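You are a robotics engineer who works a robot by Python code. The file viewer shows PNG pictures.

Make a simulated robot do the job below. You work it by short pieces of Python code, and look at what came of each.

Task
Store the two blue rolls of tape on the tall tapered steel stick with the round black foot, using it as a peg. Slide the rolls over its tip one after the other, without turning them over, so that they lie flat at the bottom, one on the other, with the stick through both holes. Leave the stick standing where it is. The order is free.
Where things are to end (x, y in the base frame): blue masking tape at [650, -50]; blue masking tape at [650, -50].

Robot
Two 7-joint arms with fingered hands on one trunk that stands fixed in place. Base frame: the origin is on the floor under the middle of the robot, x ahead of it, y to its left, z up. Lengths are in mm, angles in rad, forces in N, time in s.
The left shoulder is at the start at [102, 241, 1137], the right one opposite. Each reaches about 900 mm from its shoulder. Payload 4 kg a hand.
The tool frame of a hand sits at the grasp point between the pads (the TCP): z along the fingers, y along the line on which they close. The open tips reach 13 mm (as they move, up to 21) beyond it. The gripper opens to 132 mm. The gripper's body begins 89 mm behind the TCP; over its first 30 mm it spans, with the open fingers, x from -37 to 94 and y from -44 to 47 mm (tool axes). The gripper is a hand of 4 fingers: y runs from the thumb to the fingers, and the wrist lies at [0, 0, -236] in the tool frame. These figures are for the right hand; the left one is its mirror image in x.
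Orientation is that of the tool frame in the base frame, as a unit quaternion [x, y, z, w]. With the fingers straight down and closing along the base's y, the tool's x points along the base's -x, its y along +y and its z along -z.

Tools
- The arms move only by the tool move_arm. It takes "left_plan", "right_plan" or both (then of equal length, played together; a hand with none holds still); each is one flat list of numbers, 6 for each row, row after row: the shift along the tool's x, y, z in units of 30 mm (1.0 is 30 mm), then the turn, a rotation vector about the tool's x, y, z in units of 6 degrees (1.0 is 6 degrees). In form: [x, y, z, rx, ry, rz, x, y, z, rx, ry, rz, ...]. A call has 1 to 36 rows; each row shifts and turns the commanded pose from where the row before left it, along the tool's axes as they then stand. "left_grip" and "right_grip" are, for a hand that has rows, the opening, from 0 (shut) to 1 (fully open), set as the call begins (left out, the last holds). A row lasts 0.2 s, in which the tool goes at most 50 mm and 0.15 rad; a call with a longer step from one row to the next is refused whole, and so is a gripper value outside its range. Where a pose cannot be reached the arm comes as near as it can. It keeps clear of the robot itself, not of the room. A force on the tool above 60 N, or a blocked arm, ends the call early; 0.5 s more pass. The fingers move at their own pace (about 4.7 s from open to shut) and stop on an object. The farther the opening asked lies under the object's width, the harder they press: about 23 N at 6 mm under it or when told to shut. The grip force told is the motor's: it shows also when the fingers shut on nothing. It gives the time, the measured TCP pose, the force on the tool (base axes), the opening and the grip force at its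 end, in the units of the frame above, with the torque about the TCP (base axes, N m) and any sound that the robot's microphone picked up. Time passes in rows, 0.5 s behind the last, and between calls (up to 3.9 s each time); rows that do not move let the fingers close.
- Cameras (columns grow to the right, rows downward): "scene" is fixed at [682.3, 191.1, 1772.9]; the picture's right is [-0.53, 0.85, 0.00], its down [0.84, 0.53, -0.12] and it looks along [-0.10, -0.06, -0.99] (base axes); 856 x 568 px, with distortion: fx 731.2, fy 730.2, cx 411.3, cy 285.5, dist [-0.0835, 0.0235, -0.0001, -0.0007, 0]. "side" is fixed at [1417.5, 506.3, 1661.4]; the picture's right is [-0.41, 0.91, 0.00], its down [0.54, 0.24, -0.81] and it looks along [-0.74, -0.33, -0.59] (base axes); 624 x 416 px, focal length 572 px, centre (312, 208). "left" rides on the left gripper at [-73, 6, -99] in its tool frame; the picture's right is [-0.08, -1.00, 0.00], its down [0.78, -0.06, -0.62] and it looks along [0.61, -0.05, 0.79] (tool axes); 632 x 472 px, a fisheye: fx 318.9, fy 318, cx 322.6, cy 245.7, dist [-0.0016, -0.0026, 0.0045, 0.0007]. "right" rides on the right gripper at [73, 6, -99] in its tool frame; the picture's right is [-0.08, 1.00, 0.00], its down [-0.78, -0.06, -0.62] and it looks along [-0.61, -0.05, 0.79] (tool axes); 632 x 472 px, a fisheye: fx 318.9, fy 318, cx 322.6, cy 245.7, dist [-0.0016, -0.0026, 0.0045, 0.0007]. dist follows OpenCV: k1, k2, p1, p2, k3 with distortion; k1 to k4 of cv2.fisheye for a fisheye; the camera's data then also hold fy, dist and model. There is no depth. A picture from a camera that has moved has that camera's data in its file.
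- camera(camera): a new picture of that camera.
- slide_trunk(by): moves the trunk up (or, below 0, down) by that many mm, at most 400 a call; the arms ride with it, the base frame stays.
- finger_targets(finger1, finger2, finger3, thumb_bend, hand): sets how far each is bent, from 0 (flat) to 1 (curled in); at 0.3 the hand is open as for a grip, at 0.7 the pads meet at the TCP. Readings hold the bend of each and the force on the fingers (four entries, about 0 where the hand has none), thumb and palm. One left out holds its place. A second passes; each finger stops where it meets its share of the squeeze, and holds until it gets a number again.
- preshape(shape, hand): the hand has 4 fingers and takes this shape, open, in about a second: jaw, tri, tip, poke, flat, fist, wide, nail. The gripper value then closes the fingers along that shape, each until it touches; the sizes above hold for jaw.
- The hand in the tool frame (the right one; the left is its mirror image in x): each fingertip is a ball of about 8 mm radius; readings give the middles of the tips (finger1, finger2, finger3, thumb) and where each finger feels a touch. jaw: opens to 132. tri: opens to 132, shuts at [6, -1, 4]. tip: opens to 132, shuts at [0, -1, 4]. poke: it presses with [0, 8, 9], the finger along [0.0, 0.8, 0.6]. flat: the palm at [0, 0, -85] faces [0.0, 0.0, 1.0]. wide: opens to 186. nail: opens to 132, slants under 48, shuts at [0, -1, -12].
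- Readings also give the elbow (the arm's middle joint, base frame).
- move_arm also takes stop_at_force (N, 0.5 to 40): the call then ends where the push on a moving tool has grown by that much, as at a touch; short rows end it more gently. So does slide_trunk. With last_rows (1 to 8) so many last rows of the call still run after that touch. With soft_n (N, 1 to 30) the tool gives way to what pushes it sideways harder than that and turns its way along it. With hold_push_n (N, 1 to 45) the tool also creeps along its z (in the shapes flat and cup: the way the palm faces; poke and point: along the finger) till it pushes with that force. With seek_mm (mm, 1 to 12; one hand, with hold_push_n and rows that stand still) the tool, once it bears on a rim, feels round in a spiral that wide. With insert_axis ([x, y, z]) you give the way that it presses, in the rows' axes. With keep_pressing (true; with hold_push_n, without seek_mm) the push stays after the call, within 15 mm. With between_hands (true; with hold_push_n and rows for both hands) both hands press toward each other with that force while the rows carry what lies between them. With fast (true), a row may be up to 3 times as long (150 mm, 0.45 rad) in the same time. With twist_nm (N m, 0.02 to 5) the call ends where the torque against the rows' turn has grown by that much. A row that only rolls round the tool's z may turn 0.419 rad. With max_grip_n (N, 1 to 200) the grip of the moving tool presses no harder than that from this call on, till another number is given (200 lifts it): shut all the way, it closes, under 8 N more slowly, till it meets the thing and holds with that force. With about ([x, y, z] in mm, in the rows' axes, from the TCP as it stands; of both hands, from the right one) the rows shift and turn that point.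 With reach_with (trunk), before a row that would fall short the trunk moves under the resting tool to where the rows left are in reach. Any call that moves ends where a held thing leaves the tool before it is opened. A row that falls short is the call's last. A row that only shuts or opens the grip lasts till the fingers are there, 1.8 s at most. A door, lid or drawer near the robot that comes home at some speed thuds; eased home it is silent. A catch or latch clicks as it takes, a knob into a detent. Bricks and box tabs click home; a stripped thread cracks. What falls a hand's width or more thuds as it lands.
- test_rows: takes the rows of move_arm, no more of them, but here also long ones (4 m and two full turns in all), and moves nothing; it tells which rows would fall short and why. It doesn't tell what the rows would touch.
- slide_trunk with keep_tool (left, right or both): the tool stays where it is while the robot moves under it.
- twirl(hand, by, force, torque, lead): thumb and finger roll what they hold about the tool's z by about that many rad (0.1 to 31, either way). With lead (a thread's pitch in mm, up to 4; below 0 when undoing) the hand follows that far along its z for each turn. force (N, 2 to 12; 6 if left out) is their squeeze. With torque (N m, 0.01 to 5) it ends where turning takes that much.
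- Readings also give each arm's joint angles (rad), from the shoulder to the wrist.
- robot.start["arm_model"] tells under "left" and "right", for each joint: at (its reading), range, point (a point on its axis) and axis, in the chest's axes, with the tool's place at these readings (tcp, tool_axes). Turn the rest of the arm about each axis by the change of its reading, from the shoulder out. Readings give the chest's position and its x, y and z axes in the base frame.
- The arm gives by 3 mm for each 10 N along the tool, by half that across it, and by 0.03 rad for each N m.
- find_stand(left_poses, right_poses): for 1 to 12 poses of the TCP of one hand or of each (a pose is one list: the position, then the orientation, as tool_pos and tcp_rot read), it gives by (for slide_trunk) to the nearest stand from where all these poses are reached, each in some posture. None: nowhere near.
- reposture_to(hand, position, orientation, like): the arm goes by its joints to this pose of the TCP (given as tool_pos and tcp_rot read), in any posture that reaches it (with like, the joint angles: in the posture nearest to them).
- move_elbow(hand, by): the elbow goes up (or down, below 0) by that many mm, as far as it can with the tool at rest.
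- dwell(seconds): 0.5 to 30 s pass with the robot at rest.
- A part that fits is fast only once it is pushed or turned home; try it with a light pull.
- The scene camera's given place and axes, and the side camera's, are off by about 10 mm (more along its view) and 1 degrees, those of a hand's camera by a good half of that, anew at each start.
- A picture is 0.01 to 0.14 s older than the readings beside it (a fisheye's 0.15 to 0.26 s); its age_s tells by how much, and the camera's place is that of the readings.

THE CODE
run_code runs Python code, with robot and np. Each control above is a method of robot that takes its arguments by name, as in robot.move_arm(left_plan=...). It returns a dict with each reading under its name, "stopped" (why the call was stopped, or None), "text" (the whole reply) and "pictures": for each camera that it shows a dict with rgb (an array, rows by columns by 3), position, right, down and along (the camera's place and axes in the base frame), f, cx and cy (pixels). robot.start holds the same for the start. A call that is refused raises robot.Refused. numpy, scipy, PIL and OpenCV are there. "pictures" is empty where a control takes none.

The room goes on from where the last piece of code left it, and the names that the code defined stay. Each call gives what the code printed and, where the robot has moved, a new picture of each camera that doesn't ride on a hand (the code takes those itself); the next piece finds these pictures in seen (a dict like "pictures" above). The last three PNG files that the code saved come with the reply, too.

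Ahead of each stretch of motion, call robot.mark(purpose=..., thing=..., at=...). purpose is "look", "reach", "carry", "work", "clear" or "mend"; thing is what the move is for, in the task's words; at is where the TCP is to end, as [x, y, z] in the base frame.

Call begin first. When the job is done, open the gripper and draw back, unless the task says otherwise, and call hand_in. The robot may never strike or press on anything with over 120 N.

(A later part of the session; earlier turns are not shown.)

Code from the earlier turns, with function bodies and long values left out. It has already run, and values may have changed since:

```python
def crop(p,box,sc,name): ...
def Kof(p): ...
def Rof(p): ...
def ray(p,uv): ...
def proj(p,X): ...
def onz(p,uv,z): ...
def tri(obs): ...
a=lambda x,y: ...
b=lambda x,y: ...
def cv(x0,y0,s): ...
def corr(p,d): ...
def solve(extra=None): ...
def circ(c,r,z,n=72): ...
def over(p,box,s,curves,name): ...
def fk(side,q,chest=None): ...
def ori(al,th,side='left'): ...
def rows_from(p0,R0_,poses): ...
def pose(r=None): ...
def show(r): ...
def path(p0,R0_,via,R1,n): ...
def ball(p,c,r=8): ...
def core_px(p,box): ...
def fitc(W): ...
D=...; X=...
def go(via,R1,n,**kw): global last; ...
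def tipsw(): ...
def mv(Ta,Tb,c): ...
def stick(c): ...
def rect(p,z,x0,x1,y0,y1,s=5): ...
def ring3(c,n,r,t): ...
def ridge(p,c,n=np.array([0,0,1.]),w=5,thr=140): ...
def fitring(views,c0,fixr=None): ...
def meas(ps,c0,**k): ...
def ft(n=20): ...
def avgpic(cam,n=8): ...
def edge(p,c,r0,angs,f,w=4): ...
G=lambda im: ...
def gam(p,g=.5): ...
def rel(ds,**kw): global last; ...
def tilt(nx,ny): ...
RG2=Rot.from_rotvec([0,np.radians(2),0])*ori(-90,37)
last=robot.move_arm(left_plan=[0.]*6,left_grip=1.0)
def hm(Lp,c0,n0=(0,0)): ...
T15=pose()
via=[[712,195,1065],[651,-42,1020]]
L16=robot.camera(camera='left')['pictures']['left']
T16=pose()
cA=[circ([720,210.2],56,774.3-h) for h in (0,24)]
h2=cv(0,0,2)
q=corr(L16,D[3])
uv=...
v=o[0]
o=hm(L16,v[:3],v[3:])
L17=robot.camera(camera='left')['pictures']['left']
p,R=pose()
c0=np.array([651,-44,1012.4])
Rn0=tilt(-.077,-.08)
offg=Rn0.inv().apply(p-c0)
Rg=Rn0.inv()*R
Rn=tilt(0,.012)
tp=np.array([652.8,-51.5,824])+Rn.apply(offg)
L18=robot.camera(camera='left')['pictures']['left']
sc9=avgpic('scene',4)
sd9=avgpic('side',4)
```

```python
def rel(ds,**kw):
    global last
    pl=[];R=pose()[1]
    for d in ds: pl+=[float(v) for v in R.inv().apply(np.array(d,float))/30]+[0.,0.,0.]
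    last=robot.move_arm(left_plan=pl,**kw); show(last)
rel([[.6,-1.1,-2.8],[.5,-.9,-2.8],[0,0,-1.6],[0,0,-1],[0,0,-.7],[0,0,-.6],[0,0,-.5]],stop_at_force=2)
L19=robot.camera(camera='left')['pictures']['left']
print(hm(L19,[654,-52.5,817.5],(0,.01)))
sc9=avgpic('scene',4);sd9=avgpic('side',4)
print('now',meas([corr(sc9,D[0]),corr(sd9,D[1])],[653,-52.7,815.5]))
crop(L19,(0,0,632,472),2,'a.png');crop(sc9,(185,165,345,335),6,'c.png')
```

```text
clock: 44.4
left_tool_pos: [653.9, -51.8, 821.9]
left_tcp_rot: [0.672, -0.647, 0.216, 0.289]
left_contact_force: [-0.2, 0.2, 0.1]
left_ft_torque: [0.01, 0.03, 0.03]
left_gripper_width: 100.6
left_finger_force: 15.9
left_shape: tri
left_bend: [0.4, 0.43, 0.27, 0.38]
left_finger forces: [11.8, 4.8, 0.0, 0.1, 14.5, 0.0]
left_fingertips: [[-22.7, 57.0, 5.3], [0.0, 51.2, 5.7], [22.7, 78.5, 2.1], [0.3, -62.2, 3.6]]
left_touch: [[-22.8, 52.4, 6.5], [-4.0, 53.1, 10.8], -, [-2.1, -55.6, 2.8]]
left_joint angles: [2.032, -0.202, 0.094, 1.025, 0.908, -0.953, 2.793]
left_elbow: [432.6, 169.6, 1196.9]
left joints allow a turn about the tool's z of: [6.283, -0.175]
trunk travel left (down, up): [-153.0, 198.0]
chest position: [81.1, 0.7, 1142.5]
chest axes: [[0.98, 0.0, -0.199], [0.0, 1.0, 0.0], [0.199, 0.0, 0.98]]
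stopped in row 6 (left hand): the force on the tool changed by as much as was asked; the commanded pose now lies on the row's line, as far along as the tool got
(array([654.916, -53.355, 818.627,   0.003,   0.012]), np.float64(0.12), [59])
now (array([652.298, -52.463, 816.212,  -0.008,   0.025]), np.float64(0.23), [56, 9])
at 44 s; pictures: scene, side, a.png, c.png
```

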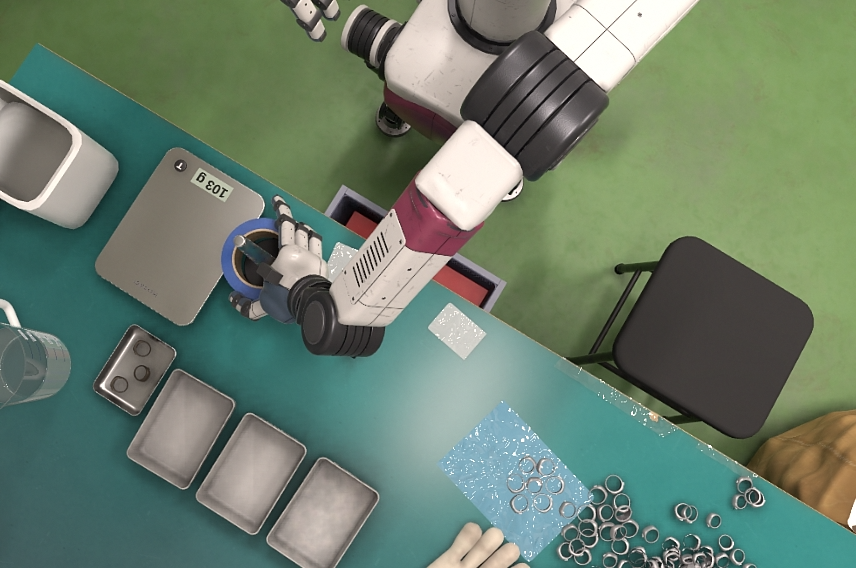

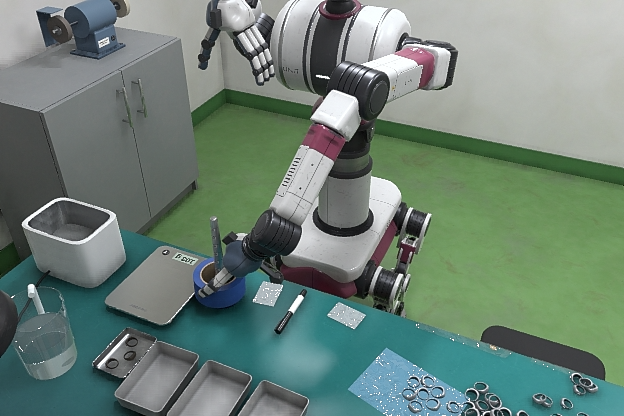

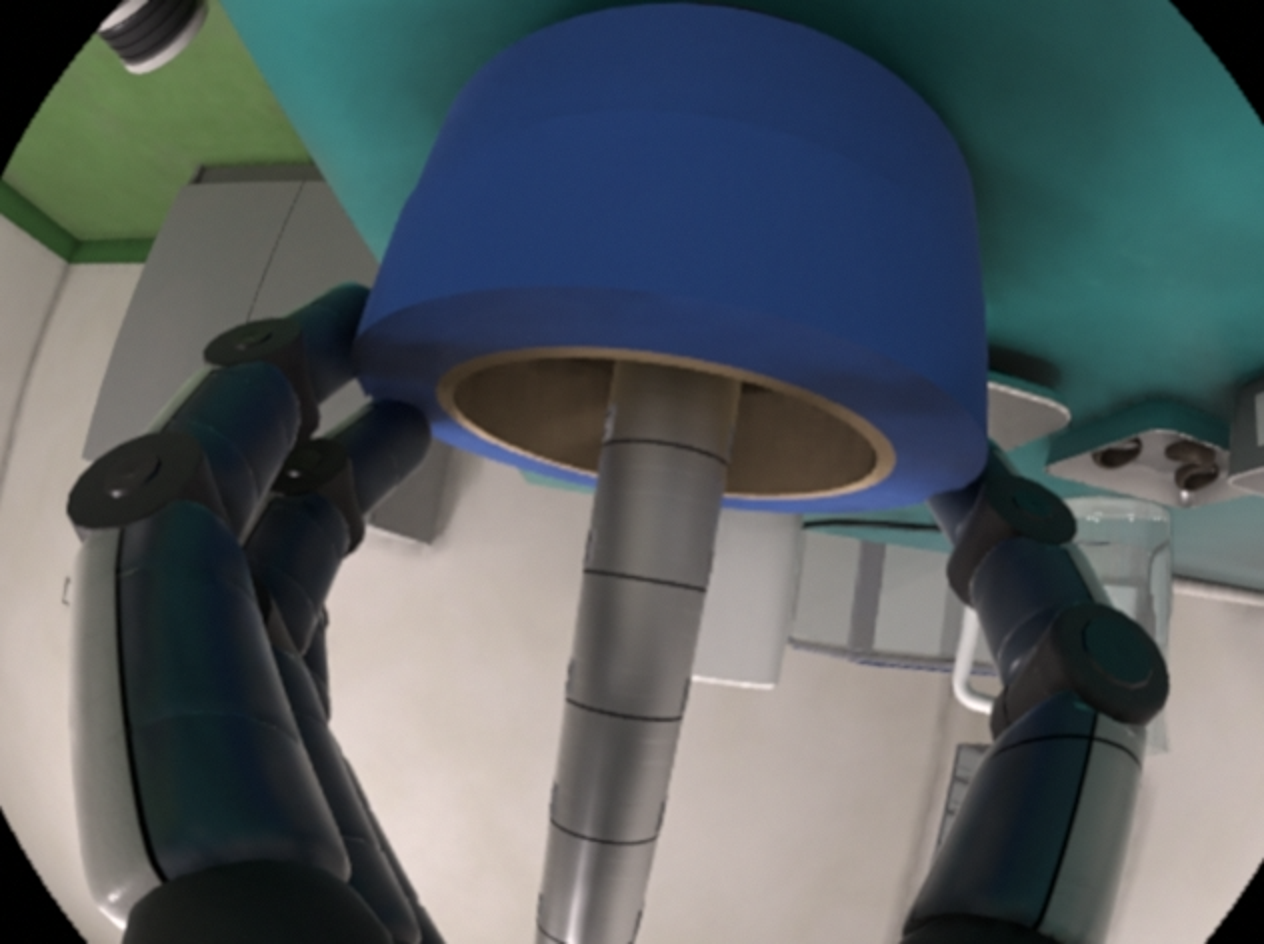

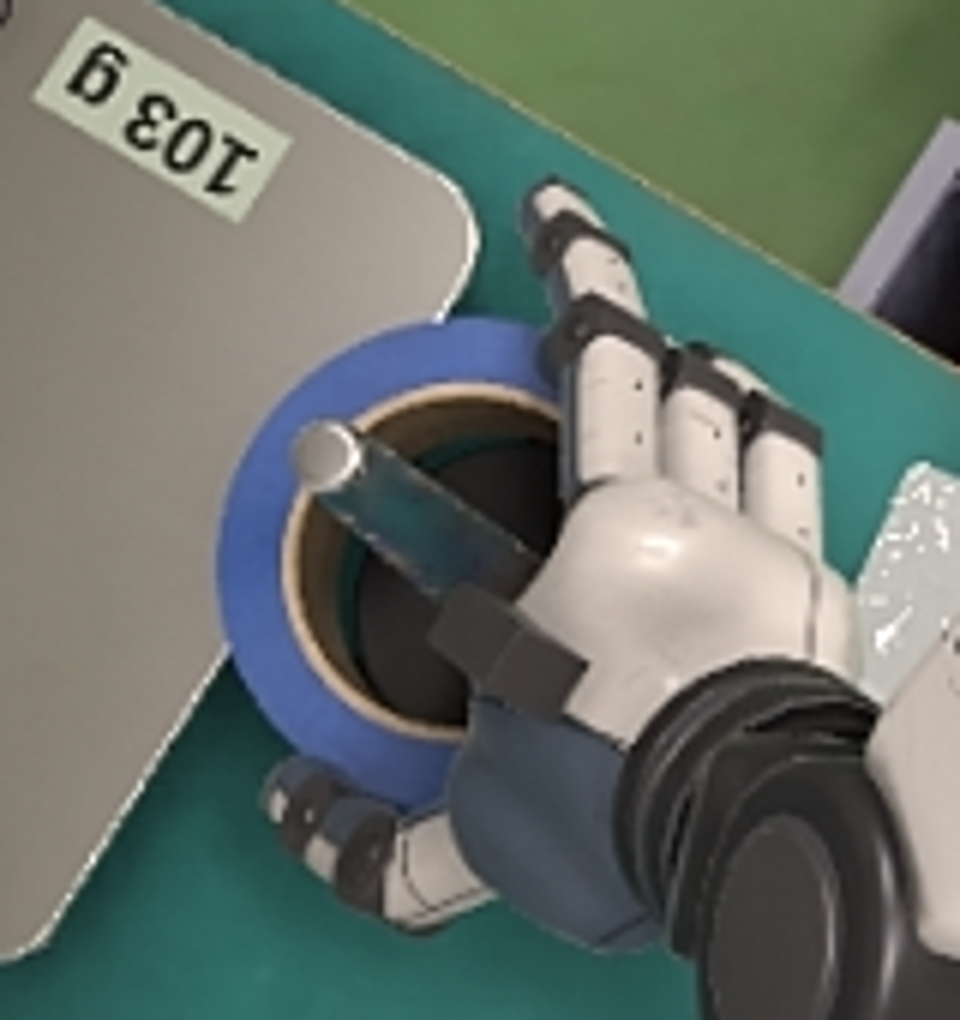

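```python
p,R=pose()
pre=[(p+[0,0,z],R) for z in (0,.5,1.3,2.3,3.5,5)]
pp=pre+path(pre[-1][0],R,[[655,0,890],[610,170,960]],RG2,12)
pl=rows_from(p,R,pp); t=robot.test_rows(left_plan=pl)['text'];print(t);assert t.startswith('every')
robot.mark(purpose='clear',thing='second blue roll of tape',at=[610,170,960])
last=robot.move_arm(left_plan=pl,left_grip=1.0); show(last)
L20=robot.camera(camera='left')['pictures']['left']
sc9=avgpic('scene',4);sd9=avgpic('side',4)
print('now',meas([corr(sc9,D[0]),corr(sd9,D[1])],[653,-52.7,815.5]), hm(L20,[654,-52.5,817],(0,.01)))
crop(L20,(0,0,632,472),2,'a.png');over(corr(sd9,D[1]),(150,205,290,325),8,stick(X['tip'])[-1:],'b.png');crop(sc9,(185,165,345,335),6,'c.png')
```

```text
every row is in reach
left fingertips at the last pose, as now bent (base frame): [[554.0, 186.0, 944.0], [559.0, 167.0, 957.0], [534.0, 151.0, 974.0], [673.0, 168.0, 954.0]]
clock: 49.2
left_tool_pos: [611.0, 171.6, 960.3]
left_tcp_rot: [0.673, -0.667, 0.213, 0.239]
left_contact_force: [0.2, 0.6, 0.3]
left_ft_torque: [0.02, -0.03, 0.02]
left_gripper_width: 131.8
left_finger_force: 0.1
left_shape: tri
left_bend: [0.3, 0.3, 0.01, 0.3]
left_finger forces: [0.1, 0.0, 0.0, 0.1, 0.0, 0.0]
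left_fingertips: [[-23.8, 74.3, 5.6], [0.0, 74.6, 5.2], [23.2, 103.4, -11.9], [-0.5, -76.1, 4.1]]
left_joint angles: [2.515, 0.108, -0.093, 1.508, 0.735, -1.082, 2.56]
left_elbow: [372.0, 279.0, 1346.2]
left joints allow a turn about the tool's z of: [6.283, -0.698]
trunk travel left (down, up): [-153.0, 198.0]
chest position: [81.1, 0.6, 1142.5]
chest axes: [[0.98, 0.0, -0.199], [0.0, 1.0, 0.0001], [0.199, -0.0001, 0.98]]
now (array([652.332, -52.395, 816.818,  -0.004,   0.007]), np.float64(0.21), [114, 16]) (array([650.259, -51.23 , 820.162,   0.003,   0.011]), np.float64(0.11), [79])
at 49 s; pictures: scene, side, a.png, b.png, c.png
```

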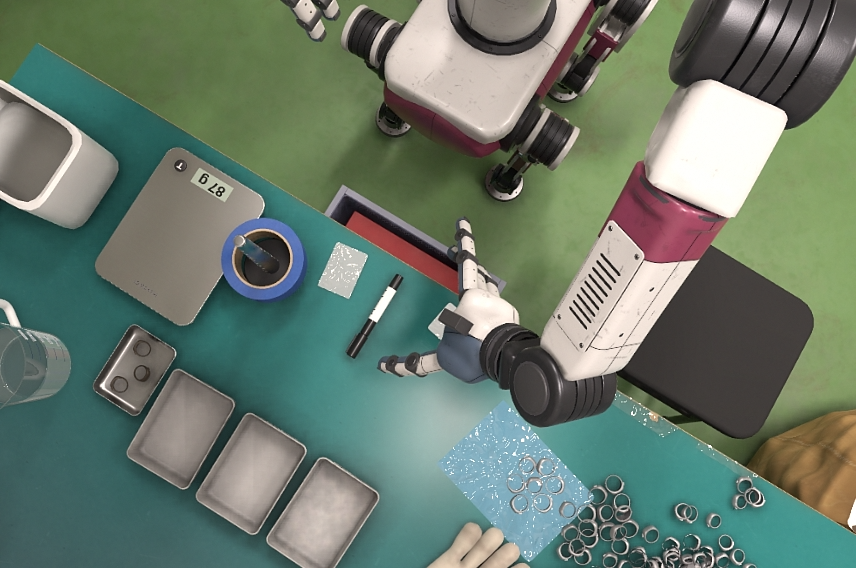

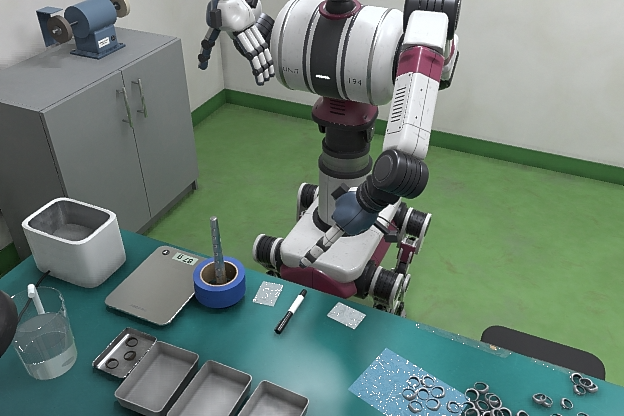

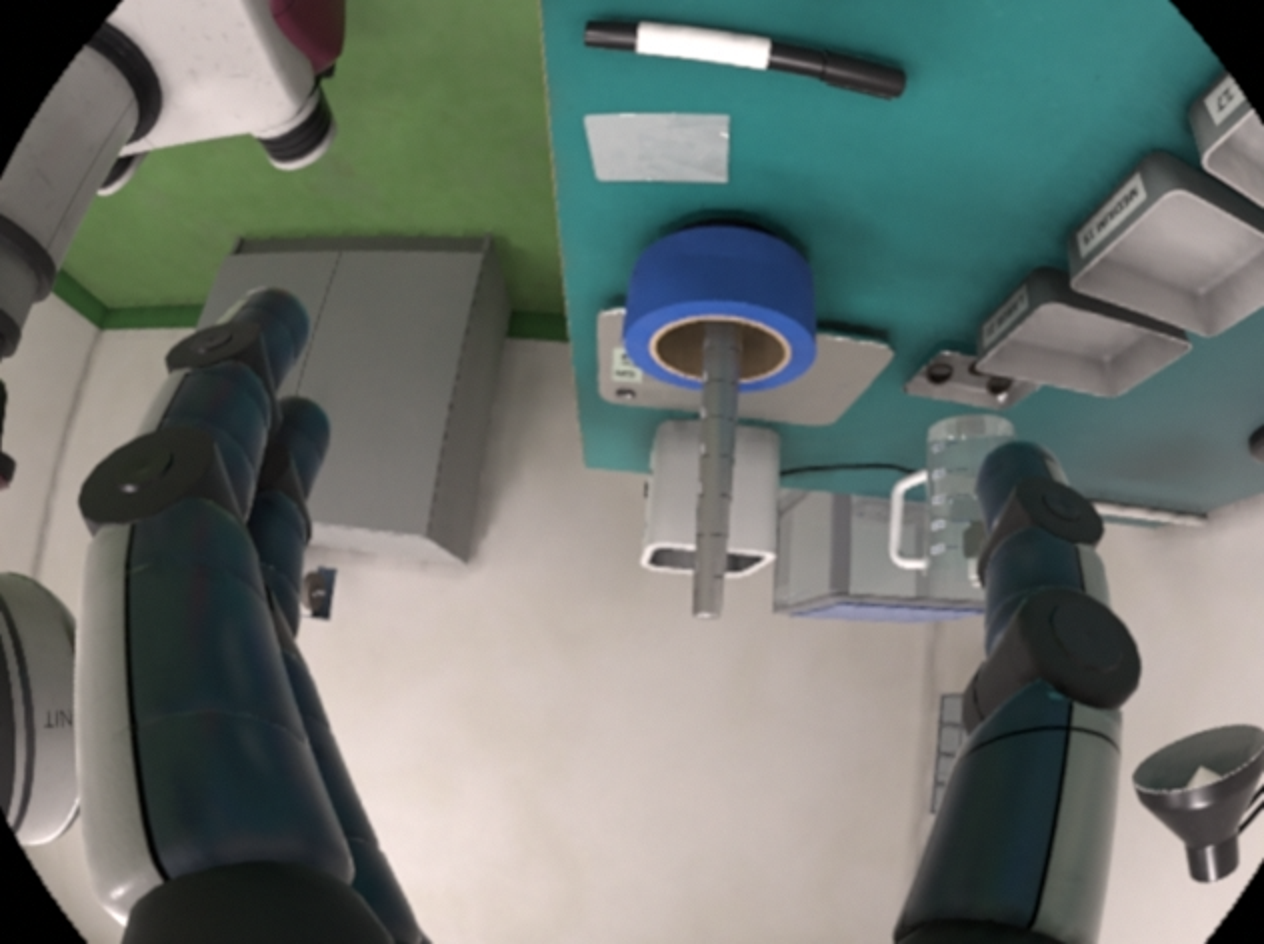

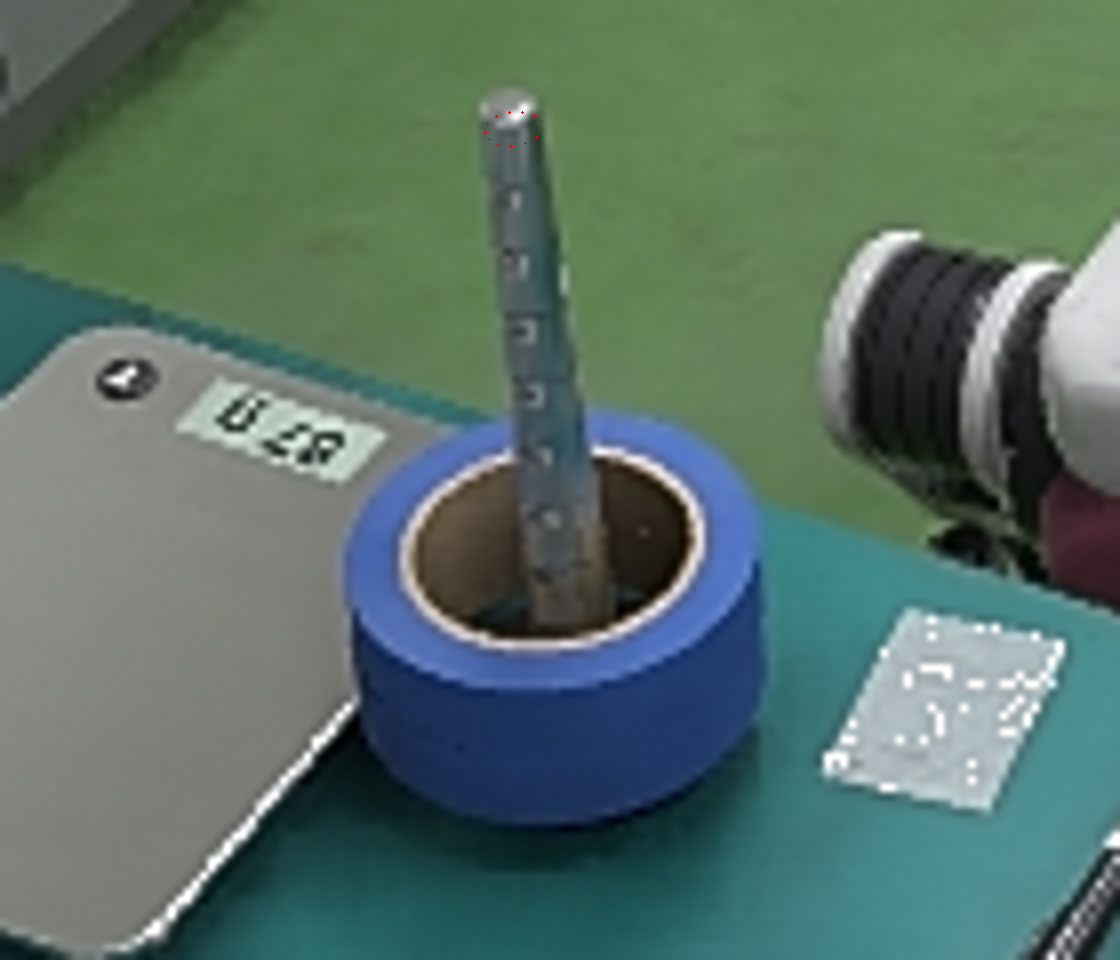

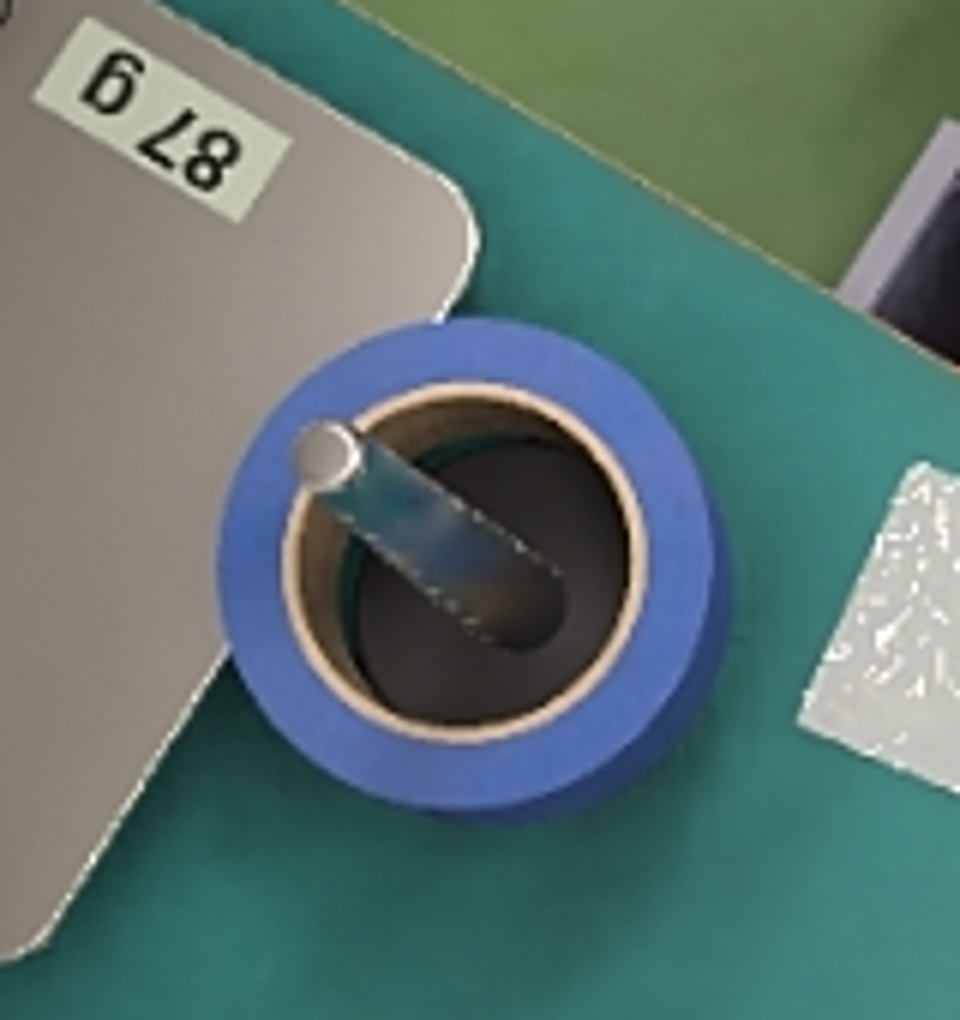

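Request:
hand_in()

```text
Handed in.
```

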